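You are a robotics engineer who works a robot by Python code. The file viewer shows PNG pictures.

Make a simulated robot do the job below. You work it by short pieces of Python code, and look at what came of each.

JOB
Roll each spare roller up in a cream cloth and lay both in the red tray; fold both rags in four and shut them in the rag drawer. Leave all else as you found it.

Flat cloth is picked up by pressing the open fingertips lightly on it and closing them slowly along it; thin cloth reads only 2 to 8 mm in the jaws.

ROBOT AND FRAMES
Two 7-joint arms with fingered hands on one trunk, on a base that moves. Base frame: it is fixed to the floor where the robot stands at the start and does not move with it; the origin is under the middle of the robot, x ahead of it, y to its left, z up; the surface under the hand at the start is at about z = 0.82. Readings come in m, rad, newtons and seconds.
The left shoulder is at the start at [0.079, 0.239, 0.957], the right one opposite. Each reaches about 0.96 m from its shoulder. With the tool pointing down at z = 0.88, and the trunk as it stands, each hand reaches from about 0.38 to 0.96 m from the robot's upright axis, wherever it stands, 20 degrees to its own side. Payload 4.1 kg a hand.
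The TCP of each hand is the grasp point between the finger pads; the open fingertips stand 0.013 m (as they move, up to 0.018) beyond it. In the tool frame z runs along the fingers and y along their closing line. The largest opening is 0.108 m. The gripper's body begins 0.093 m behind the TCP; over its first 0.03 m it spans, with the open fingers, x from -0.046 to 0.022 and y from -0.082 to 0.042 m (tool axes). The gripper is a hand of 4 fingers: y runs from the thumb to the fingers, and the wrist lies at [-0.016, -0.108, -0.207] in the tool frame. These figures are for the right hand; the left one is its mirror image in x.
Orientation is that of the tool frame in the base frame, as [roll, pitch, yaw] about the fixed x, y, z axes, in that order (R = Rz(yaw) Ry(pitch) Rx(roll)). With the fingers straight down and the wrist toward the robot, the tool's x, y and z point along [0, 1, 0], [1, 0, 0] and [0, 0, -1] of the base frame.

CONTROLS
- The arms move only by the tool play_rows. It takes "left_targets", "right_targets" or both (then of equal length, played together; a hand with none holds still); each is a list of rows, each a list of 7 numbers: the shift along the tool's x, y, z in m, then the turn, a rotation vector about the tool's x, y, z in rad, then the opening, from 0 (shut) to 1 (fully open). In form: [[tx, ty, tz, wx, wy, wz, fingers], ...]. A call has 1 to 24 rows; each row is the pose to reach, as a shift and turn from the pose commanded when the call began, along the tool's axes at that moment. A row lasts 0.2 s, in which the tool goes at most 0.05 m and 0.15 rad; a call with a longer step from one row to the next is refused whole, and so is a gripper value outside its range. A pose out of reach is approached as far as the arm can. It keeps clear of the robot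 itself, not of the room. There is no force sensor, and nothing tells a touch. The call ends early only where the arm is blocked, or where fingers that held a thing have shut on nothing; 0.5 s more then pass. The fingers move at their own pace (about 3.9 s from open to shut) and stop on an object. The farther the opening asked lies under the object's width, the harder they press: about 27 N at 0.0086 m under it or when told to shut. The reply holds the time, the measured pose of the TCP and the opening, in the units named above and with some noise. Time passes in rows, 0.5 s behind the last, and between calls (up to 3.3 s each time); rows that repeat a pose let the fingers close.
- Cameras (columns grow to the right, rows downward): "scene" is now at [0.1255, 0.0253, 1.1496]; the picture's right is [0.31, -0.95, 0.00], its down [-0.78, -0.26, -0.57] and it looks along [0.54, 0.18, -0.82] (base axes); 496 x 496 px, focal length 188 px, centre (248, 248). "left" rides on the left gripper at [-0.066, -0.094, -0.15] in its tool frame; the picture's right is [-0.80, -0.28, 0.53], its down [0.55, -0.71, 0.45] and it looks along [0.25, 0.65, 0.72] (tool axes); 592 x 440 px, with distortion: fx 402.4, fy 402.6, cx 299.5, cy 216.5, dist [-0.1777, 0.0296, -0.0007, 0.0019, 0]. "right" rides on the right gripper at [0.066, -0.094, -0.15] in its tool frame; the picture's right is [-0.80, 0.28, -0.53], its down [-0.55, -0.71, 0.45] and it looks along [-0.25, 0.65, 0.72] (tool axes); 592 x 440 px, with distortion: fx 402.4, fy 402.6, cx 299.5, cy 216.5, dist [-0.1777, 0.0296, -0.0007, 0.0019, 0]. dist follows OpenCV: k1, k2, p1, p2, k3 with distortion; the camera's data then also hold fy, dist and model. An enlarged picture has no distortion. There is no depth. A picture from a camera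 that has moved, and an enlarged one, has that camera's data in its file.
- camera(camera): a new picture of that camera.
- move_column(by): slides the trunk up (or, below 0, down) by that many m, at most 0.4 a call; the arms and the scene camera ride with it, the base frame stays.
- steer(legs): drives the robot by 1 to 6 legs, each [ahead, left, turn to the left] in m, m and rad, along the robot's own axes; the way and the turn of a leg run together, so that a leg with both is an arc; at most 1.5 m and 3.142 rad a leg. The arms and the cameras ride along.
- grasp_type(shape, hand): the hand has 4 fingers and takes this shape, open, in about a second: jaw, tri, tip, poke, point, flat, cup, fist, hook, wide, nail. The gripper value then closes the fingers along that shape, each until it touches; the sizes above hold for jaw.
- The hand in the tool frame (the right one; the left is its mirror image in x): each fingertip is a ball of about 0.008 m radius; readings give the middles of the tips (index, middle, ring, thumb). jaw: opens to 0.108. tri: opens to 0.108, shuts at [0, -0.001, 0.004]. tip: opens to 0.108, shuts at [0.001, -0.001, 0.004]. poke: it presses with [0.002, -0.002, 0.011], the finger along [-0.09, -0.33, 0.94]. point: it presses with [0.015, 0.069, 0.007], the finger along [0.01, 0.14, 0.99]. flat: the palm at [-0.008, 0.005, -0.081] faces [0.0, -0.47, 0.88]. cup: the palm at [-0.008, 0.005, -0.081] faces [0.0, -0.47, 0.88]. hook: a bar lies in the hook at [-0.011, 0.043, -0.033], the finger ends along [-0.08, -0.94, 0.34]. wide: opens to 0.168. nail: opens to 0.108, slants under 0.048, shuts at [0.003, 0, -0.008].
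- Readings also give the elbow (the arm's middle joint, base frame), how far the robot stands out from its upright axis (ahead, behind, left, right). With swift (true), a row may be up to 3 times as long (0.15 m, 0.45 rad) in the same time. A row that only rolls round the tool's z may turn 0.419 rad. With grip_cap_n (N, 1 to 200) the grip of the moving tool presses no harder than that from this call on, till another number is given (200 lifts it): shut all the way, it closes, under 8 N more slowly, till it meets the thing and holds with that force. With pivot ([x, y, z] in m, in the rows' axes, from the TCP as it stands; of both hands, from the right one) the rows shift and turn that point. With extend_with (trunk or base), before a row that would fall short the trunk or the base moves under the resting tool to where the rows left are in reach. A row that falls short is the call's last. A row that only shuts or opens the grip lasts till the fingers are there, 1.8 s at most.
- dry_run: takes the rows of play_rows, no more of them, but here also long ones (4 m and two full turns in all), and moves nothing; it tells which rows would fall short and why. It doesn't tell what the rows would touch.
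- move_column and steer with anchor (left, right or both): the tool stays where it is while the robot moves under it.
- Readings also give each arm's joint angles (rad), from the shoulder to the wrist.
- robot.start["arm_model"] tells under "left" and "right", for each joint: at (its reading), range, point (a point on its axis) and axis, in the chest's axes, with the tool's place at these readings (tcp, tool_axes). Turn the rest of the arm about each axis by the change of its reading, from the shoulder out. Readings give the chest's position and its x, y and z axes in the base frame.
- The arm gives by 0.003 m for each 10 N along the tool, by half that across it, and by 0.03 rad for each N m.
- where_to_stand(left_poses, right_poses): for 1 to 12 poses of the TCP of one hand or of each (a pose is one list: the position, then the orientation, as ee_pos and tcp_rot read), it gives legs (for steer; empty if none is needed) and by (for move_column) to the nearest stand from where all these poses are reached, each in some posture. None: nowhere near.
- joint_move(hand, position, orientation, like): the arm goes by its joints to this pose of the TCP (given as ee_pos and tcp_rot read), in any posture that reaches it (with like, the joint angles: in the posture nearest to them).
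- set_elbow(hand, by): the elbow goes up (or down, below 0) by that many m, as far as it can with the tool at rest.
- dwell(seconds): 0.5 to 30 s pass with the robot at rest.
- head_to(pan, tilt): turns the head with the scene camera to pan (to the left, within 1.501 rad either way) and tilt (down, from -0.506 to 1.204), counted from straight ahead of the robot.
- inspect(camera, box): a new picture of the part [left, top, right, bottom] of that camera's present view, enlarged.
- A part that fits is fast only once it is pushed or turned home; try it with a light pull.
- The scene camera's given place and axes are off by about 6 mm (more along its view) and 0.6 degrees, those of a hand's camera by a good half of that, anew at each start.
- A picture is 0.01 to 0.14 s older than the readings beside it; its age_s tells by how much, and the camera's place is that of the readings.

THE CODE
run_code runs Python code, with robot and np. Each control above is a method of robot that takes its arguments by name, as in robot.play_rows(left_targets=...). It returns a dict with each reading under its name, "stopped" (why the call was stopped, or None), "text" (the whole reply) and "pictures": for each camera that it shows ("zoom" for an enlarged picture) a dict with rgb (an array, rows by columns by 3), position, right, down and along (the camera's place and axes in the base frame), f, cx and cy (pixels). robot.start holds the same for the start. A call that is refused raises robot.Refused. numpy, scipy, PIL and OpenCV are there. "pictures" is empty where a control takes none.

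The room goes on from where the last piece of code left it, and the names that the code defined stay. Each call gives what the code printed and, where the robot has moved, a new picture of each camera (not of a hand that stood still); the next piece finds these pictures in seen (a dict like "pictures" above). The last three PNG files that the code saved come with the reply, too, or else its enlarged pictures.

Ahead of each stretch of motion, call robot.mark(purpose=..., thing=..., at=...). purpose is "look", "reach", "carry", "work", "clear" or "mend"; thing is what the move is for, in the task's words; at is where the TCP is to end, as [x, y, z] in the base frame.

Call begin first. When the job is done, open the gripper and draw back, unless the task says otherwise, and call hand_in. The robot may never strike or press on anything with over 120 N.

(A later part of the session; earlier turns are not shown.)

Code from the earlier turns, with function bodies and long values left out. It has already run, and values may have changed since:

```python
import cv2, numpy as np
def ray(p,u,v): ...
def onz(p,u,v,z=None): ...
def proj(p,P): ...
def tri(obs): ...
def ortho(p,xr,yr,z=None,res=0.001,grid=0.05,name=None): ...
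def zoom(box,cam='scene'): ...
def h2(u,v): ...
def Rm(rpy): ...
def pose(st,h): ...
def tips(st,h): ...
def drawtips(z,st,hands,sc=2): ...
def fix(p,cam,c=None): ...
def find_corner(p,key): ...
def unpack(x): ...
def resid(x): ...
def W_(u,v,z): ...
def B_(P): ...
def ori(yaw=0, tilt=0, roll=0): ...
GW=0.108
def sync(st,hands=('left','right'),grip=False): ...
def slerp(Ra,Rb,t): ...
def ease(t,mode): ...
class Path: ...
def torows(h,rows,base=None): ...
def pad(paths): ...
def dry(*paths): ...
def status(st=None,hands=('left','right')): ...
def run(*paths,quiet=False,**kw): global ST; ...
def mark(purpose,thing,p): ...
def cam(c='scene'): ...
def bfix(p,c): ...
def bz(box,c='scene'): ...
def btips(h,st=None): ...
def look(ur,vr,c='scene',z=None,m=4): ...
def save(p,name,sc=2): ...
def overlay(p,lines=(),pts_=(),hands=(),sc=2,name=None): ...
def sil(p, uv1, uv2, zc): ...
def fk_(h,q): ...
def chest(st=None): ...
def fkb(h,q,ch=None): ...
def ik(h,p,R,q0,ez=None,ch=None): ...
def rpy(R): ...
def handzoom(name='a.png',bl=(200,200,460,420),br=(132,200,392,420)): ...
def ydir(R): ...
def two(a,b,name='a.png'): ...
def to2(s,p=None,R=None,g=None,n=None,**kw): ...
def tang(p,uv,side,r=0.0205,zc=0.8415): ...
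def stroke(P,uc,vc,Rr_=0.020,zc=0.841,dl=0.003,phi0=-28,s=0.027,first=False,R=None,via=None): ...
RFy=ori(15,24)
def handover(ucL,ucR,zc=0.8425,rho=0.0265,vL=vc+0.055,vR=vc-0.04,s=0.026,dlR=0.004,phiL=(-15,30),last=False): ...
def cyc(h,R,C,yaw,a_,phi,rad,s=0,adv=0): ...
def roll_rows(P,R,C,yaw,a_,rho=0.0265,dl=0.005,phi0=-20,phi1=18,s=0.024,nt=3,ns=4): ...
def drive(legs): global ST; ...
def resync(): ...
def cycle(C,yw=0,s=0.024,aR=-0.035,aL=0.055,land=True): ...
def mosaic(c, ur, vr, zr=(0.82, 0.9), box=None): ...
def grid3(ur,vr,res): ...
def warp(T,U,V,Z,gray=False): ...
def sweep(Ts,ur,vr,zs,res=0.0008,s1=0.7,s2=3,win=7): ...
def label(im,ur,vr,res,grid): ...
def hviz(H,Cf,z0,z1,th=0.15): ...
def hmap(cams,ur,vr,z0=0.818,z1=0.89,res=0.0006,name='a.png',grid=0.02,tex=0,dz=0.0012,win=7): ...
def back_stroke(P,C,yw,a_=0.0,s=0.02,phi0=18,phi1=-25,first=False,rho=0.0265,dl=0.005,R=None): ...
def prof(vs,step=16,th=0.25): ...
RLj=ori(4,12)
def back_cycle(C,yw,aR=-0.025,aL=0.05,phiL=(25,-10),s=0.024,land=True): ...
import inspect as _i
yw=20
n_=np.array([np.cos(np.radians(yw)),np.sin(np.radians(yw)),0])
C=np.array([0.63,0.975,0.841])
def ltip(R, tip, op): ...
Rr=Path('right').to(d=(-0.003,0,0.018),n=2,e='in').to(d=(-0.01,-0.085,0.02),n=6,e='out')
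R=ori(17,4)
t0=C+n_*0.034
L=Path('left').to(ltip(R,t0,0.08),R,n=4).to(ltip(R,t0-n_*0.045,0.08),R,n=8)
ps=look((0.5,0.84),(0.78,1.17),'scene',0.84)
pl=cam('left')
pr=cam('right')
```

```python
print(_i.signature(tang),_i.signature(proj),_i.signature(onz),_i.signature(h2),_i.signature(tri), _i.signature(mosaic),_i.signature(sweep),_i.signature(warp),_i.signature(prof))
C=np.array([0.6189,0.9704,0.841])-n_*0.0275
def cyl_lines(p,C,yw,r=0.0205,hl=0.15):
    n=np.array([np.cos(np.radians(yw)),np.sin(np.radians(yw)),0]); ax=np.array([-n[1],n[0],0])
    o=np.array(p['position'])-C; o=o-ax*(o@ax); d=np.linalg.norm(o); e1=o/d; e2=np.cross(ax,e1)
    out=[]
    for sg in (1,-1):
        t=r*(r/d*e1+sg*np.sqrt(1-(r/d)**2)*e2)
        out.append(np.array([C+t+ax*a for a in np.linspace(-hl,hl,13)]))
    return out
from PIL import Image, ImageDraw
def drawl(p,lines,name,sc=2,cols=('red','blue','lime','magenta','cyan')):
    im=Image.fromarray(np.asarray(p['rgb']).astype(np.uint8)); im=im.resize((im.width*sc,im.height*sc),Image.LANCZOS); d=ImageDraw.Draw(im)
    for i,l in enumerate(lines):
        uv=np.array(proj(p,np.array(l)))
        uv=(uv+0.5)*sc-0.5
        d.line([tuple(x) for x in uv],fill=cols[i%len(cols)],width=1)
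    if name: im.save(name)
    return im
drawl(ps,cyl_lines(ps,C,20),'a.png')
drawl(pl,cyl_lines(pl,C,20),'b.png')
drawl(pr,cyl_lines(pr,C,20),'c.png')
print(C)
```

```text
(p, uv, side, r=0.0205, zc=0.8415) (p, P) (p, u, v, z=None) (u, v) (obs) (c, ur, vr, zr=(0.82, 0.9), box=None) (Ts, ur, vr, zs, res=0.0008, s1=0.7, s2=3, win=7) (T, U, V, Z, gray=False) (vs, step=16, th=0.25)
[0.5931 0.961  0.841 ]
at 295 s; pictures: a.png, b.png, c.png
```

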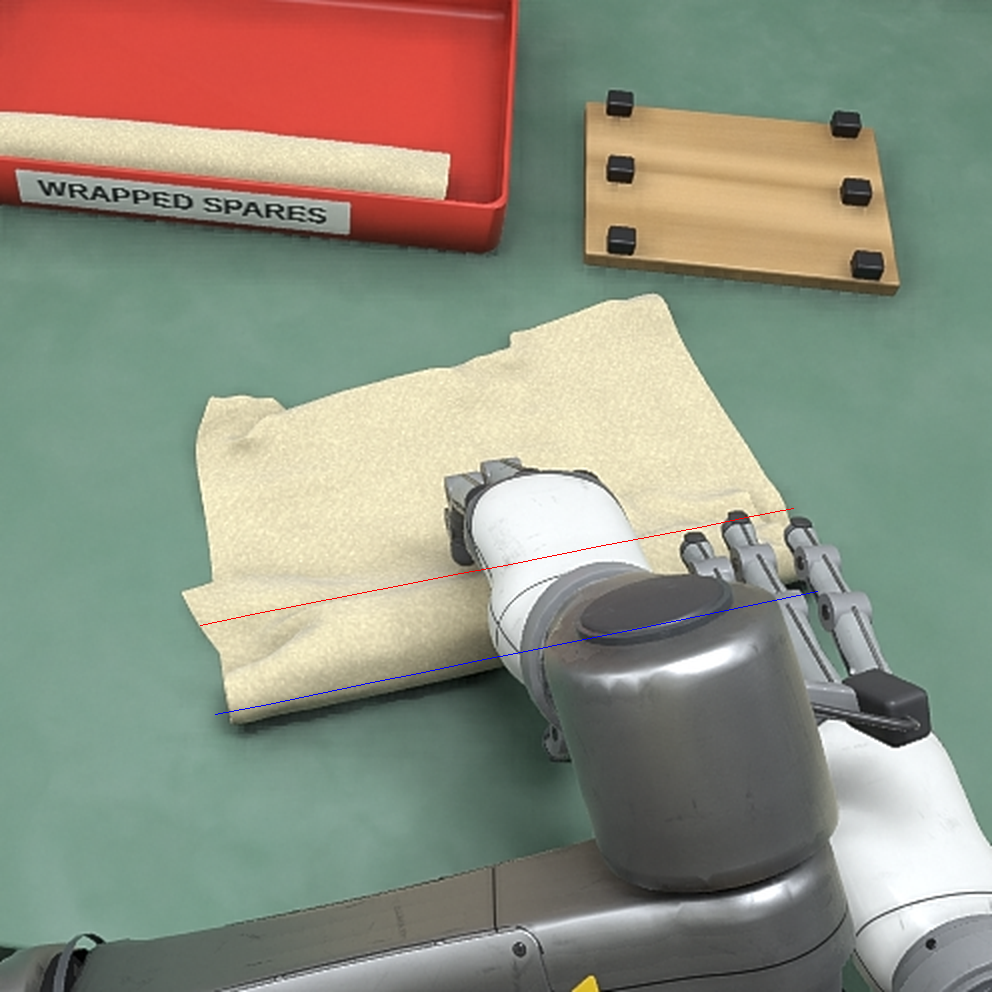

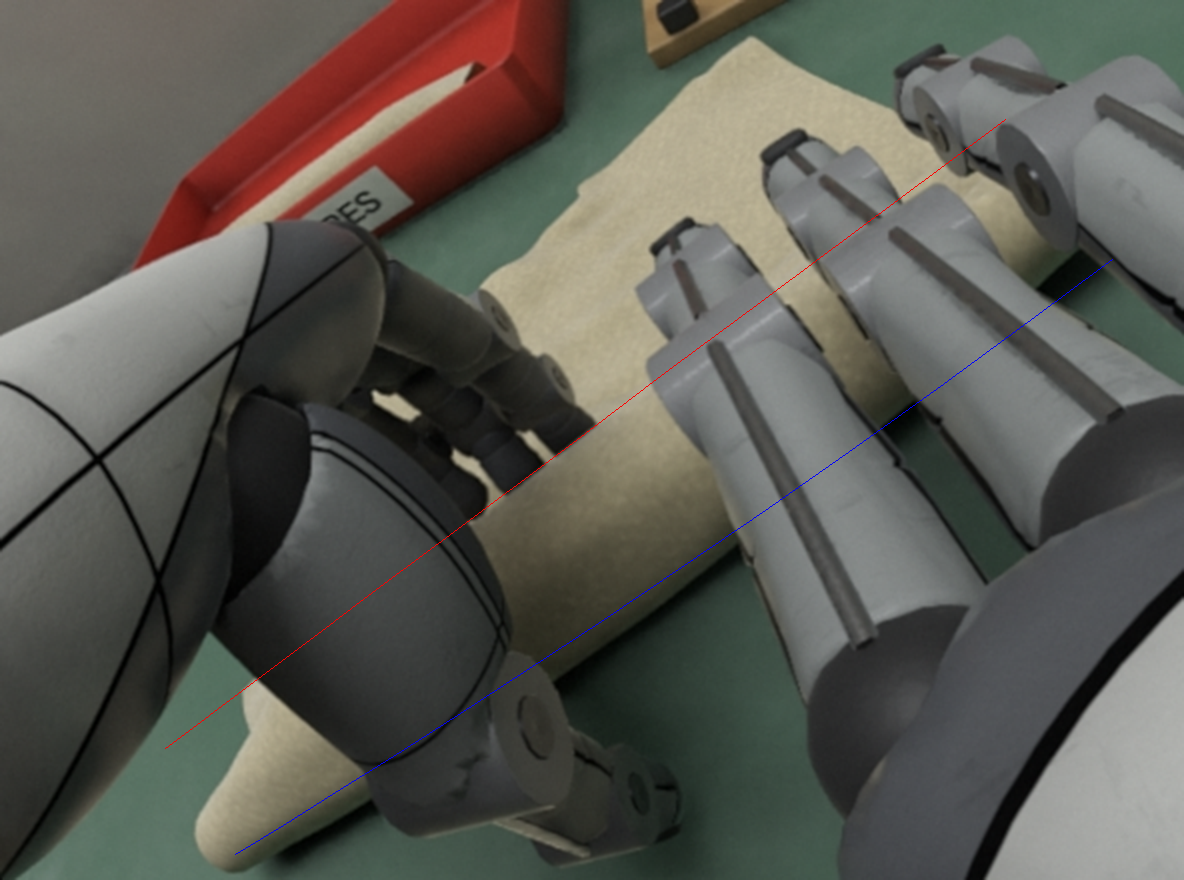

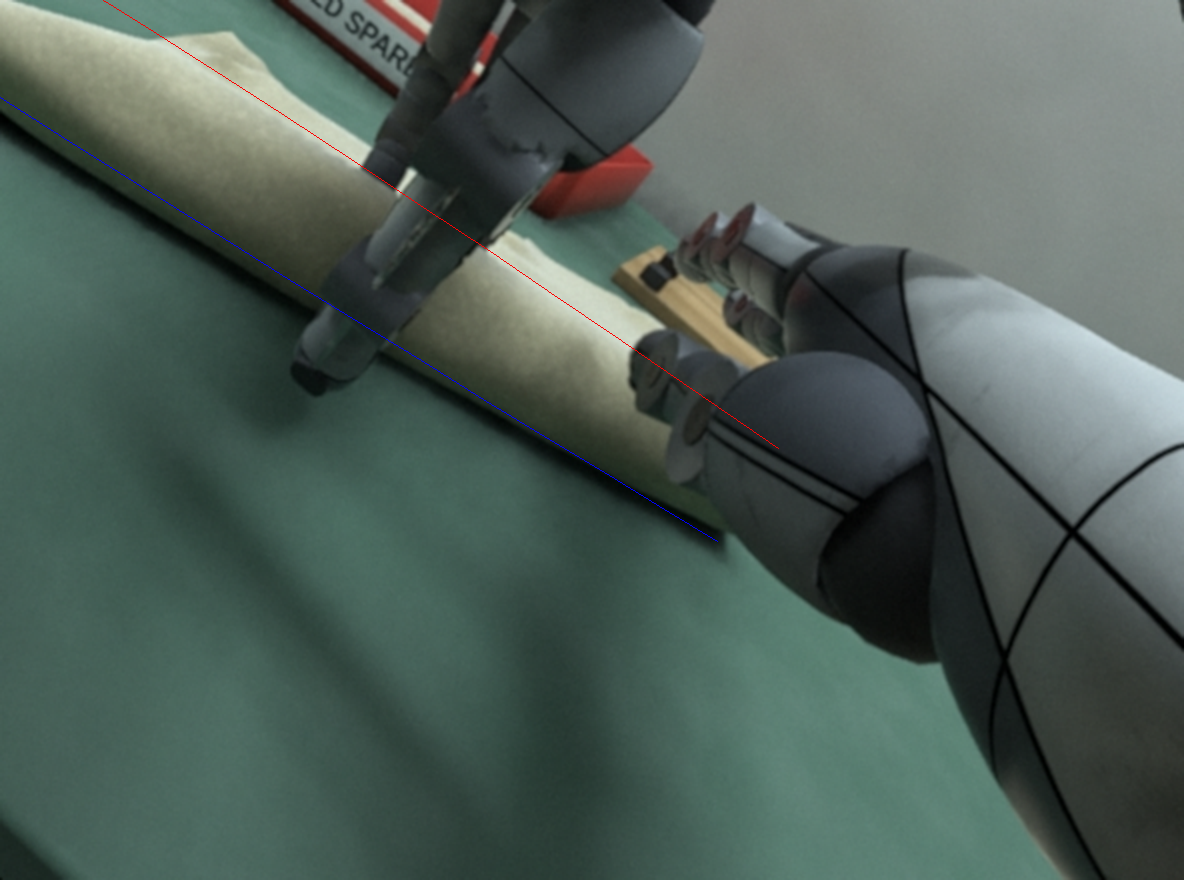

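```python
yw=21
n_=np.array([np.cos(np.radians(yw)),np.sin(np.radians(yw)),0]); ax_=np.array([-n_[1],n_[0],0])
RFy0,RLj0=RFy,RLj
RFy=ori(33,24); RLj=ori(16,12)
R=ori(21,4)
t1=np.array([0.6189,0.9704,0.845])-n_*0.011
C=t1-n_*0.0275; C[2]=0.841
print(C)
L=Path('left').to(ltip(R,t1,0.08),R,n=4).to(d=(0.003,0.001,0.03),n=3,e='in')
L.to(cyc('left',RLj,C+n_*0.043,yw,0.06,-12,0.05),RLj,1.0,n=6,e='out')
Rr=Path('right').hold(6)
Rr.to(cyc('right',RFy,C,yw,-0.04,-18,0.04),RFy,n=8).to(cyc('right',RFy,C,yw,-0.04,-18,0.0215),RFy,n=3,e='out')
print(len(L.rows),len(Rr.rows))
r=dry(L,Rr)
Rr2=Path('right').to(cyc('right',RFy,C,yw,-0.04,-18,0.0215),RFy)
C1=roll_rows(Rr2,RFy,C,yw,-0.04,phi0=-18,phi1=18,s=0.026)
L2=Path('left').to(cyc('left',RLj,C1,yw,0.055,-12,0.0215),RLj)
r=dry(L2,Rr2)
```

```text
[0.583  0.9566 0.841 ]
13 17
17 rows; every row is in reach
left fingertips at the last pose, as now bent (base frame): [[0.644, 0.966, 0.887], [0.639, 0.983, 0.888], [0.636, 1.0, 0.892], [0.549, 0.958, 0.87]]
right fingertips at the last pose, as now bent (base frame): [[0.623, 0.893, 0.864], [0.644, 0.877, 0.858], [0.649, 0.851, 0.863], [0.581, 0.87, 0.846]]
10 rows; every row is in reach
left fingertips at the last pose, as now bent (base frame): [[0.65, 0.963, 0.859], [0.646, 0.98, 0.86], [0.643, 0.997, 0.864], [0.556, 0.955, 0.842]]
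right fingertips at the last pose, as now bent (base frame): [[0.7, 0.917, 0.856], [0.721, 0.902, 0.85], [0.726, 0.875, 0.856], [0.658, 0.895, 0.838]]
at 295 s; pictures: scene
```

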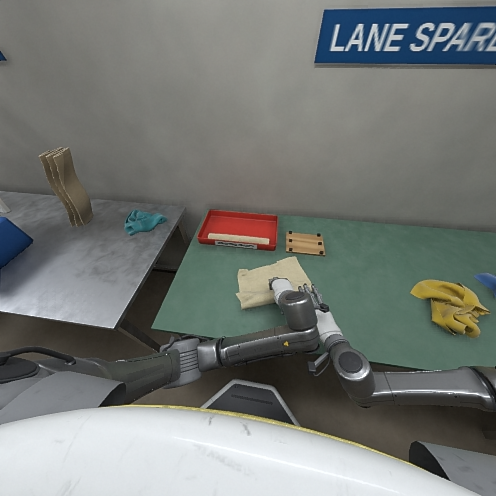

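```python
mark('work','second roller: roll it up in the cream cloth',Rr.rows[-1][0])
run(L,Rr)
ps=look((0.5,0.84),(0.78,1.17),'scene',0.84)
pl=cam('left');pr=cam('right')
drawl(ps,cyl_lines(ps,C,yw),'a.png')
drawl(pl,cyl_lines(pl,C,yw),'b.png')
drawl(pr,cyl_lines(pr,C,yw),'c.png')
print(btips('left'),btips('right'))
```

```text
NOTE: ["left joints allow a turn about the tool's z of: [5.76, -0.349]", "right joints allow a turn about the tool's z of: [1.222, -2.443]"]
t 299.4 chest z 1.2957
left at [0.5347 0.9972 0.8814] err mm [-1.2 -0.7  0.5] rot [0.001 0.005 0.002] w 0.1044 q [0.339, 0.15, -1.29, 1.986, -0.532, -1.95, 1.464] elbow [0.32 1.28 0.94]
right at [0.5042 0.8727 0.7967] err mm [-0.2 -0.3  0.4] rot [-0.    -0.005  0.   ] w 0.1037 q [0.609, 1.025, -1.85, 1.986, -1.021, -0.869, 2.065] elbow [0.35 0.48 1.12]
[[0.5929 1.0054 0.8894]
 [0.5908 1.0238 0.8897]
 [0.5857 1.0411 0.8941]
 [0.4761 0.9874 0.8674]] [[0.5674 0.9291 0.864 ]
 [0.591  0.9147 0.8603]
 [0.5952 0.8889 0.864 ]
 [0.5267 0.9043 0.8457]]
at 300 s; pictures: scene, right, left, a.png, b.png, c.png
```

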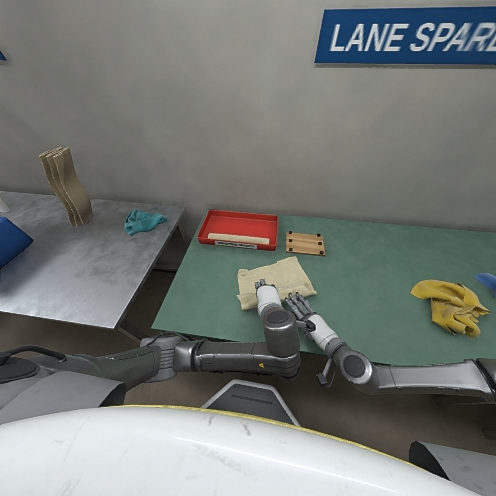

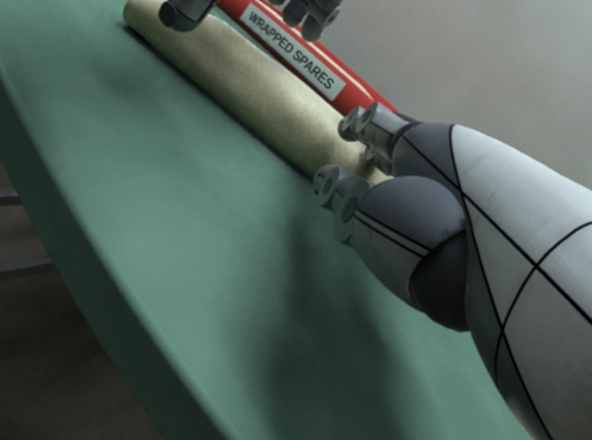

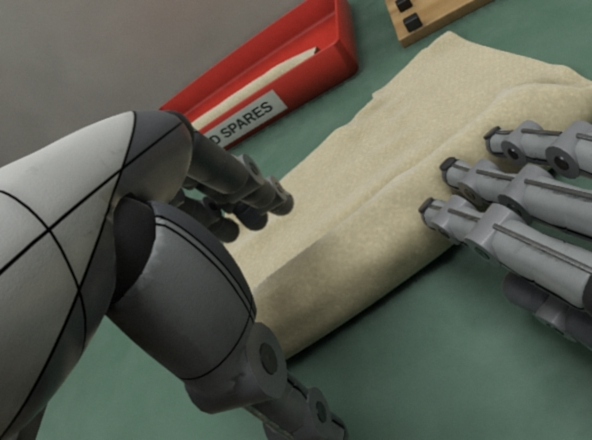

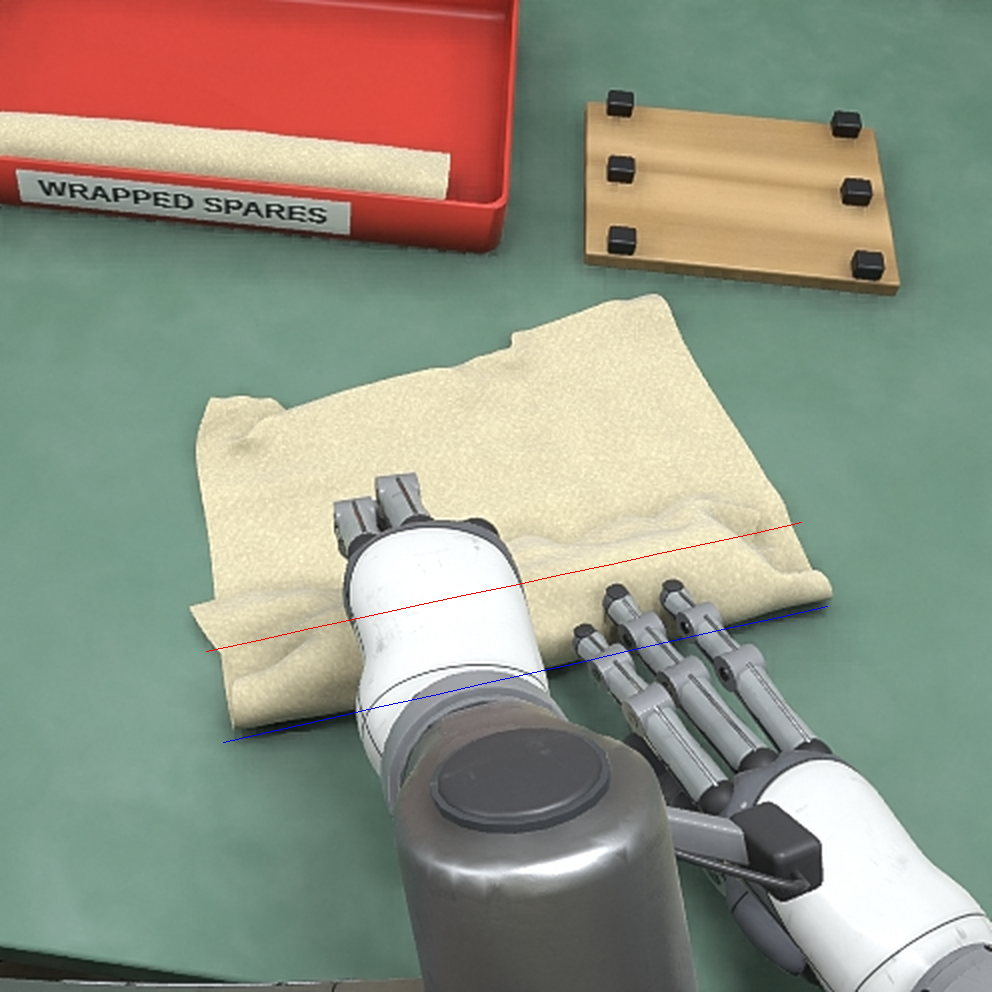

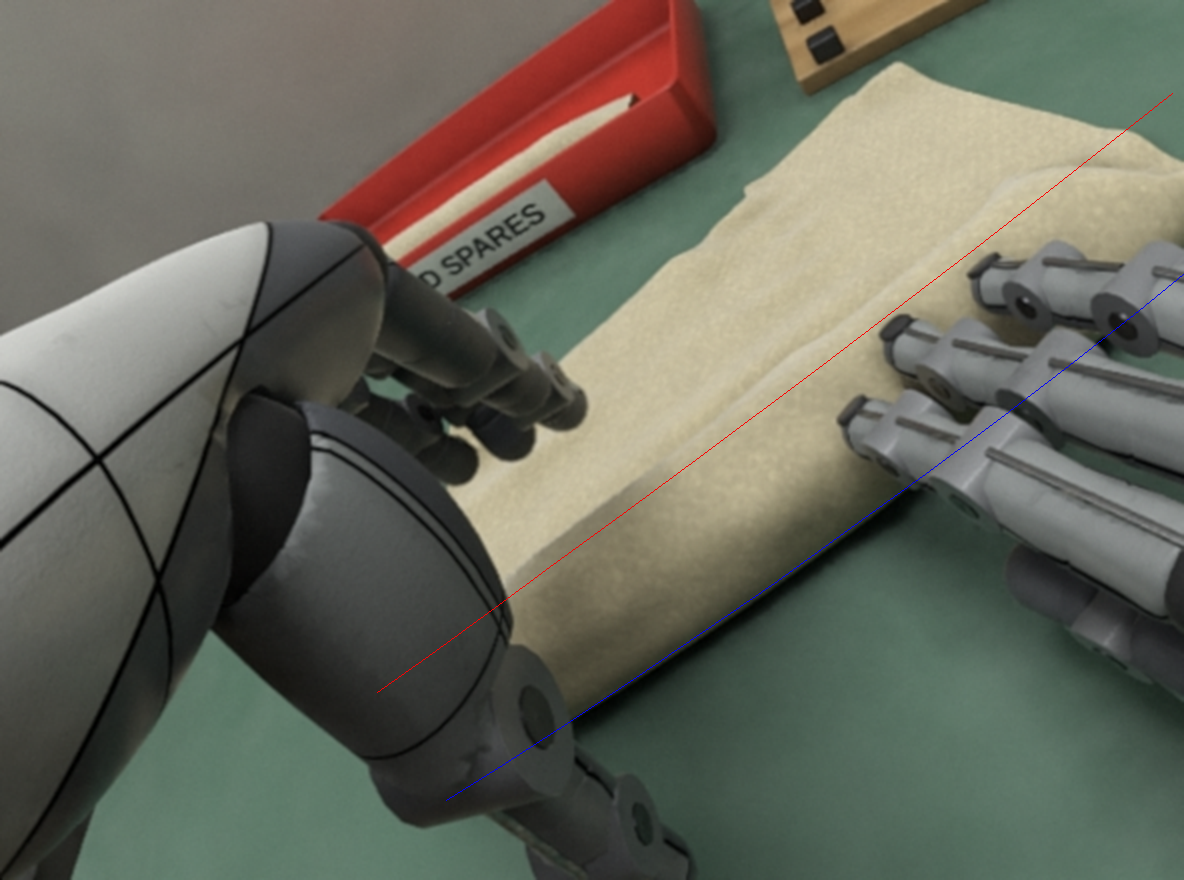

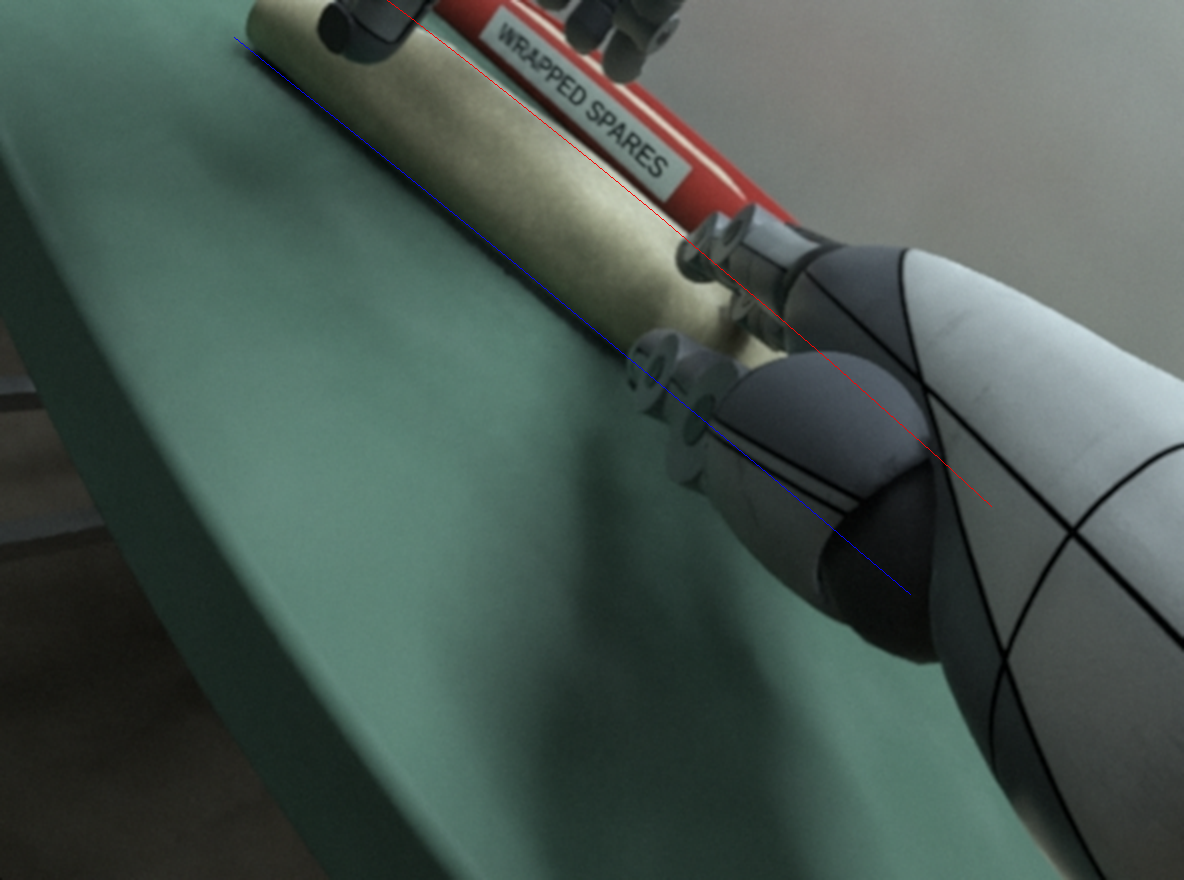

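```python
C=C+n_*0.005
Rr=Path('right')
C1=roll_rows(Rr,RFy,C,yw,-0.04,phi0=-26,phi1=18,s=0.024,nt=4,ns=4)
L=Path('left').to(cyc('left',RLj,C1,yw,0.055,-12,0.042),RLj,n=8)
run(L,Rr)
print(C1)
def chk(C,yw):
    global ps,pl,pr
    ps=look((0.5,0.86),(0.78,1.19),'scene',0.84)
    pl=cam('left');pr=cam('right')
    drawl(ps,cyl_lines(ps,C,yw),'a.png')
    drawl(pl,cyl_lines(pl,C,yw),'b.png')
    drawl(pr,cyl_lines(pr,C,yw),'c.png')
    print(btips('left'),btips('right'))
chk(C1,yw)
```

```text
NOTE: ["left joints allow a turn about the tool's z of: [5.76, -0.349]", "right joints allow a turn about the tool's z of: [1.222, -2.094]"]
t 301.6 chest z 1.295
left at [0.5444 0.9959 0.8744] err mm [-0.7 -0.1  1.3] rot [ 0.003 -0.002  0.002] w 0.1044 q [0.356, 0.157, -1.29, 1.957, -0.517, -1.927, 1.485] elbow [0.32 1.28 0.94]
right at [0.5851 0.9047 0.7936] err mm [0.9 1.  4.7] rot [ 0.011 -0.014  0.002] w 0.0 q [0.719, 0.922, -1.798, 1.847, -0.899, -0.777, 2.087] elbow [0.39 0.51 1.12]
[0.629  0.9743 0.841 ]
[[0.6033 1.0042 0.8831]
 [0.6004 1.0225 0.8832]
 [0.5953 1.0399 0.8875]
 [0.4859 0.9863 0.86  ]] [[0.6498 0.9607 0.8662]
 [0.6723 0.9471 0.8611]
 [0.6756 0.9218 0.8617]
 [0.6071 0.9357 0.8431]]
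at 302 s; pictures: scene, right, left, a.png, b.png, c.png
```

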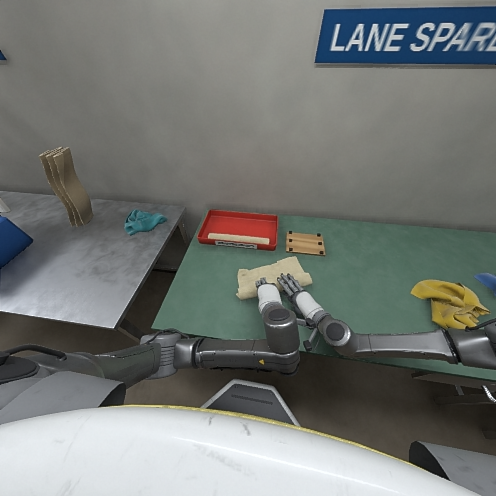

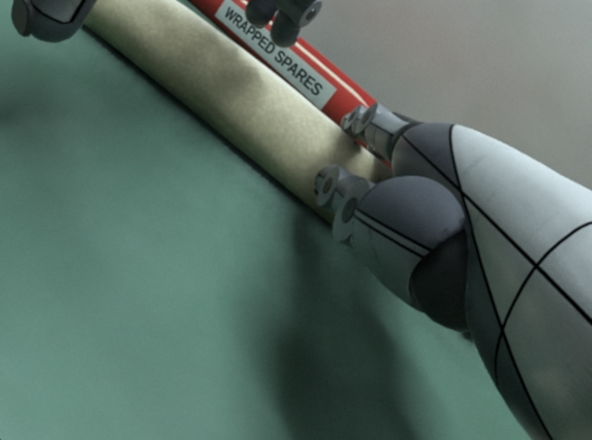

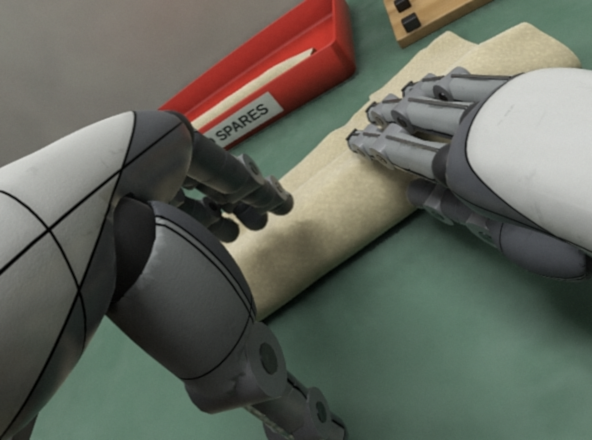

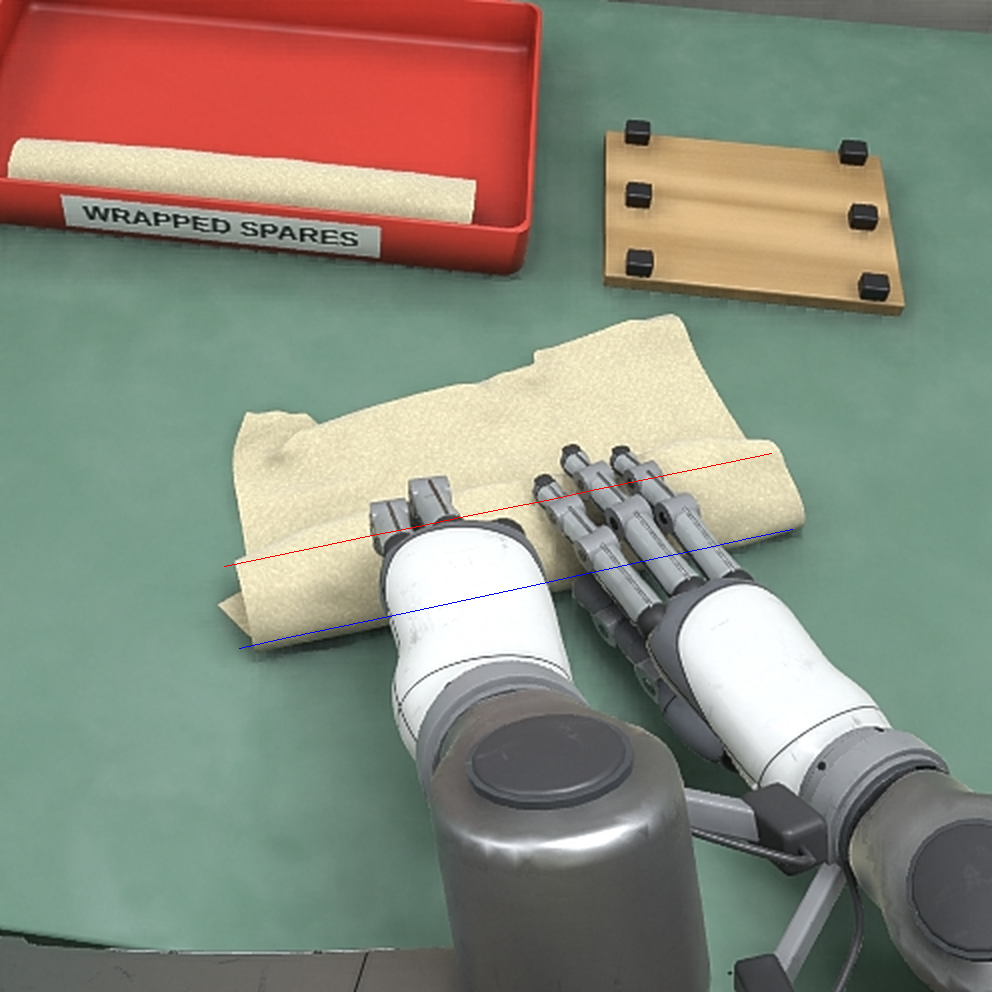

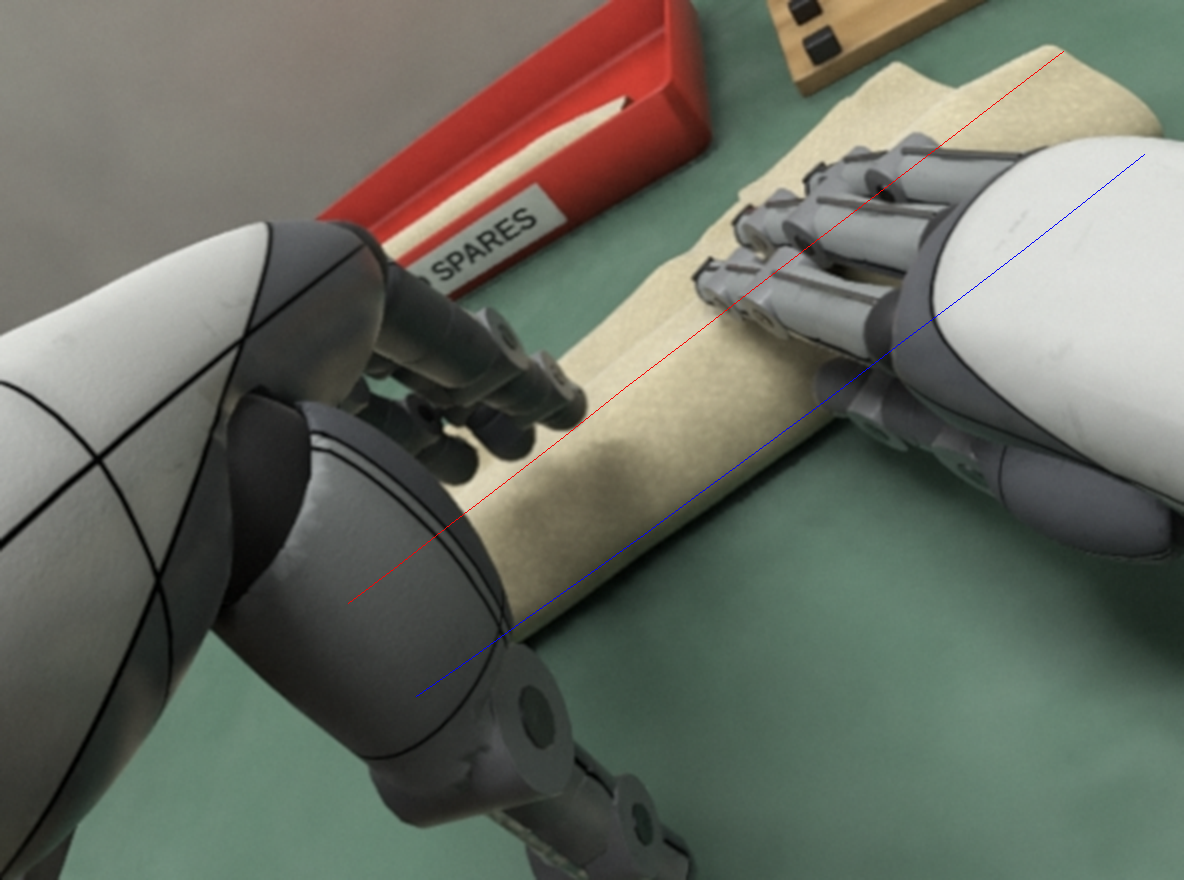

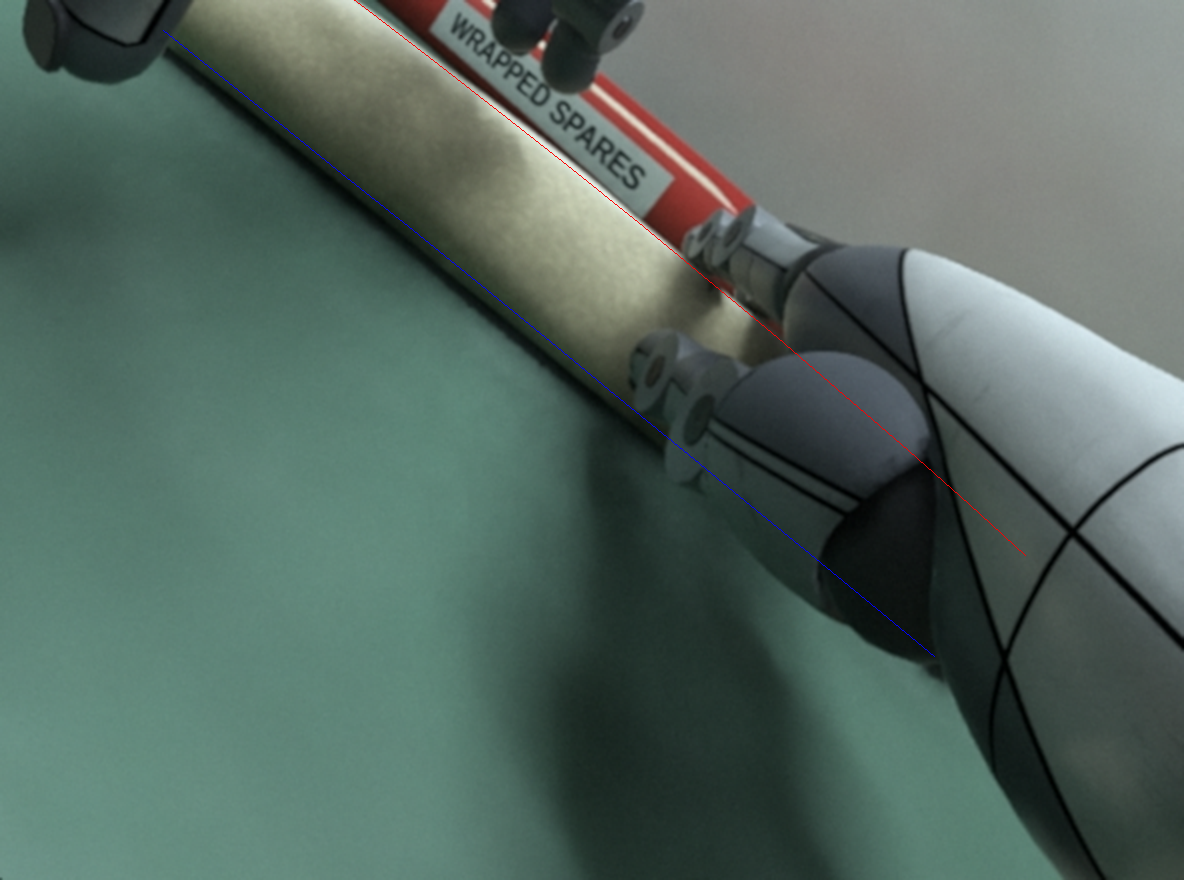

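```python
C1=C1+n_*0.002
L=Path('left').to(cyc('left',RLj,C1,yw,0.055,-12,0.0215),RLj,n=3,e='out')
run(L,quiet=False)
L,Rr,C2=cycle(C1,yw,0.024,-0.04,0.055,False)
L.to(cyc('left',RLj,C2,yw,0.055,-12,0.045),RLj,n=7)
print(len(L.rows),len(Rr.rows))
run(L,Rr)
print(C2)
chk(C2,yw)
```

```text
NOTE: ["left joints allow a turn about the tool's z of: [2.443, -0.524]"]
t 303.5 chest z 1.2951
left at [0.5496 0.9971 0.8562] err mm [-1.3 -1.2  3.2] rot [ 0.005 -0.009  0.004] w 0.1037 q [0.342, 0.169, -1.292, 1.906, -0.524, -1.869, 1.515] elbow [0.32 1.28 0.94]
15 15
NOTE: ["left joints allow a turn about the tool's z of: [6.109, -0.524]", "right joints allow a turn about the tool's z of: [1.222, -0.524]"]
t 307.1 chest z 1.295
left at [0.6001 1.0171 0.8775] err mm [-1.1 -0.5  1.5] rot [ 0.003 -0.002  0.002] w 0.1044 q [0.408, 0.204, -1.183, 1.922, -0.431, -1.84, 1.45] elbow [0.35 1.29 0.95]
right at [0.6408 0.9255 0.7923] err mm [-0.1  0.1  3.4] rot [ 0.008 -0.008  0.002] w 0.0 q [0.78, 0.848, -1.754, 1.731, -0.81, -0.691, 2.082] elbow [0.42 0.54 1.12]
[0.6857 0.996  0.841 ]
[[0.6585 1.0251 0.8859]
 [0.6553 1.0441 0.8852]
 [0.651  1.061  0.8906]
 [0.5416 1.0074 0.8631]] [[0.704  0.9819 0.861 ]
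 [0.7269 0.9664 0.859 ]
 [0.7301 0.9424 0.8604]
 [0.663  0.9567 0.8416]]
at 308 s; pictures: scene, right, left, a.png, b.png, c.png
```

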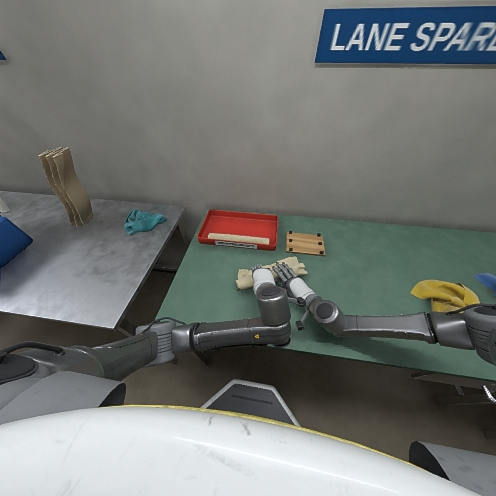

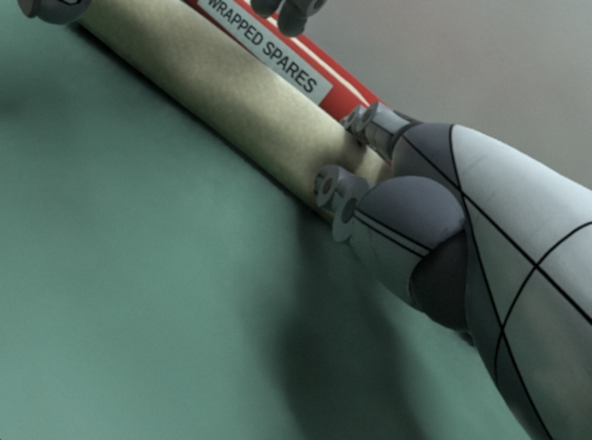

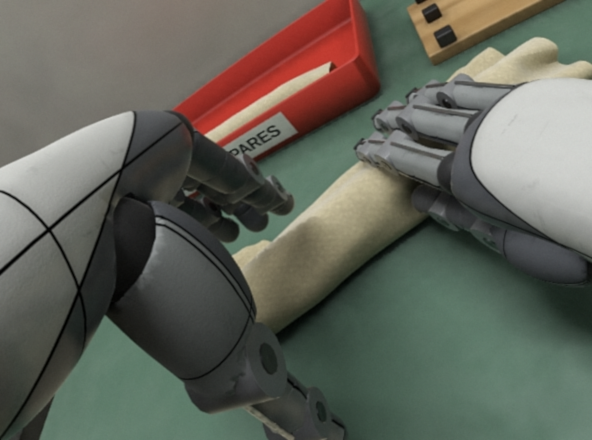

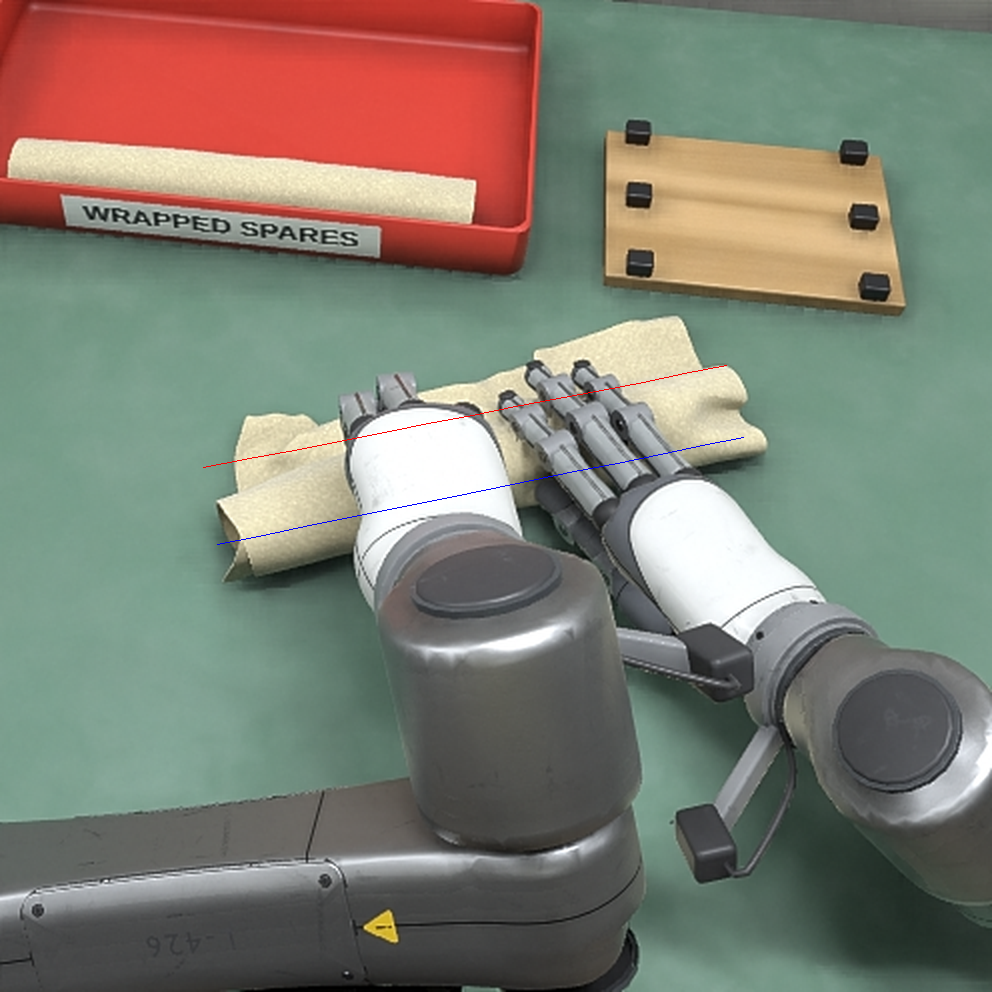

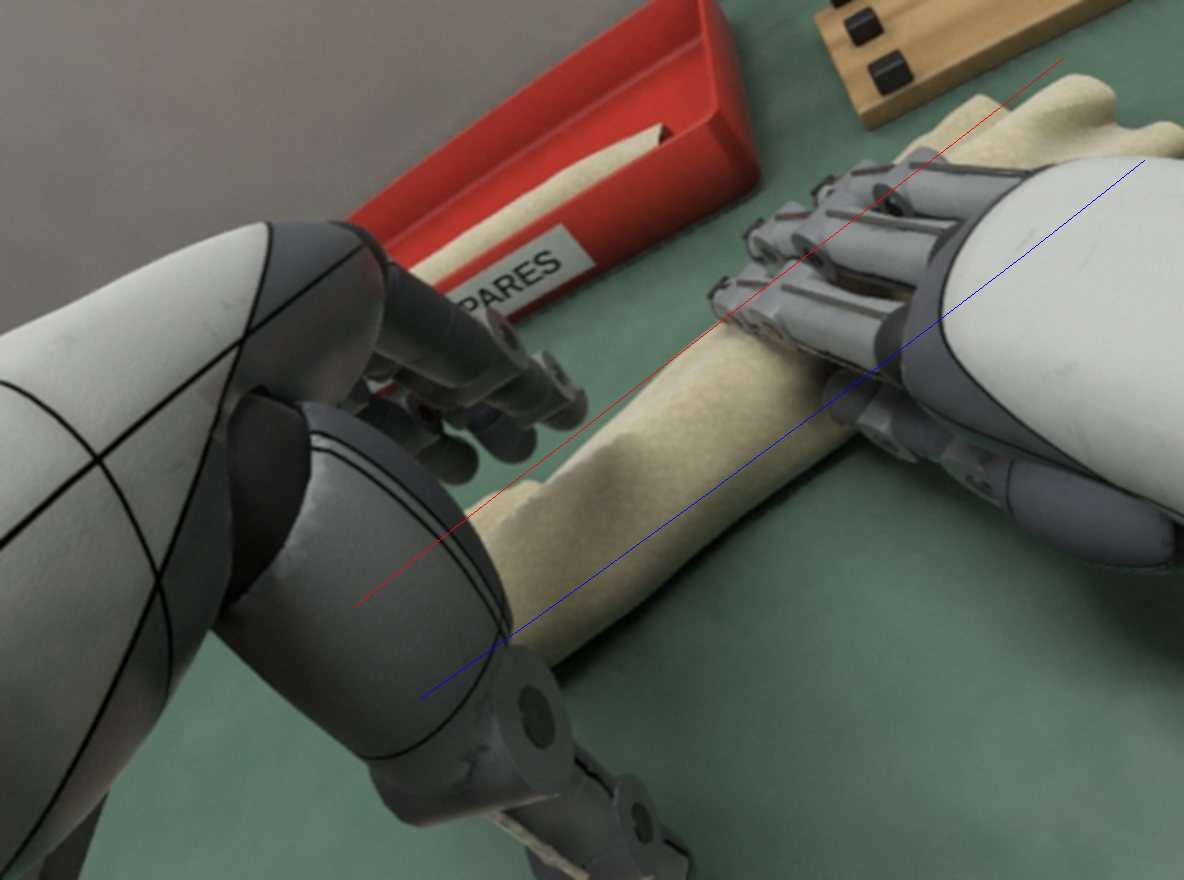

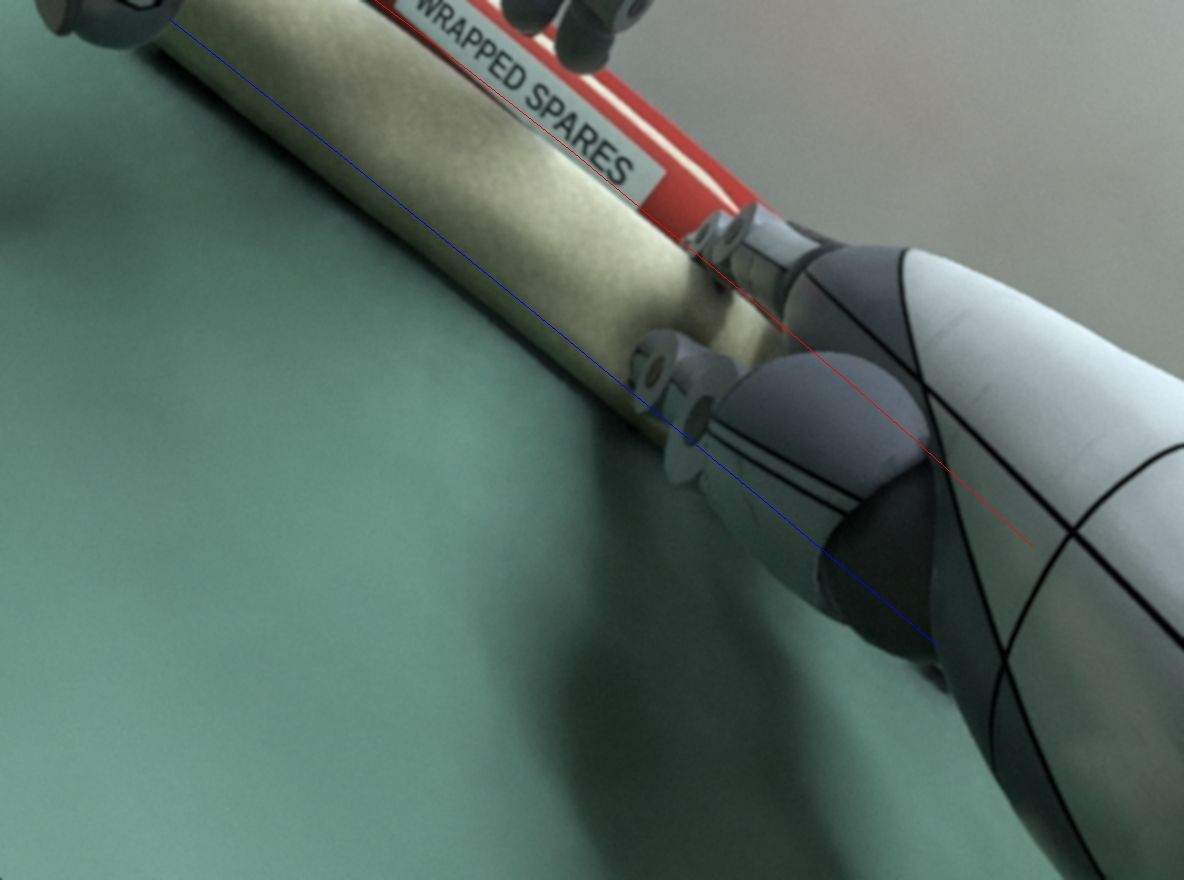

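```python
yw=23.5
n_=np.array([np.cos(np.radians(yw)),np.sin(np.radians(yw)),0]); ax_=np.array([-n_[1],n_[0],0])
C2=np.array([0.6765,0.9925,0.8414])
drawl(ps,cyl_lines(ps,C2,yw),'d.png')
L=Path('left').to(cyc('left',RLj,C2,yw,0.055,-12,0.036),RLj,n=2,e='in').to(cyc('left',RLj,C2,yw,0.055,-12,0.0215),RLj,n=2,e='out')
run(L,quiet=False)
print(btips('left'))
pl=cam('left')
drawl(pl,cyl_lines(pl,C2,yw),'b.png')
```

```text
NOTE: ["left joints allow a turn about the tool's z of: [2.269, -0.524]"]
t 308.8 chest z 1.2955
left at [0.5933 1.0134 0.8571] err mm [-1.1 -1.3  3.7] rot [ 0.005 -0.011  0.002] w 0.1044 q [0.391, 0.208, -1.22, 1.876, -0.454, -1.803, 1.499] elbow [0.34 1.3  0.95]
[[0.6516 1.0213 0.8661]
 [0.6501 1.0411 0.8676]
 [0.6441 1.0573 0.8708]
 [0.535  1.0037 0.8421]]
at 309 s; pictures: scene, right, left, d.png, b.png
```

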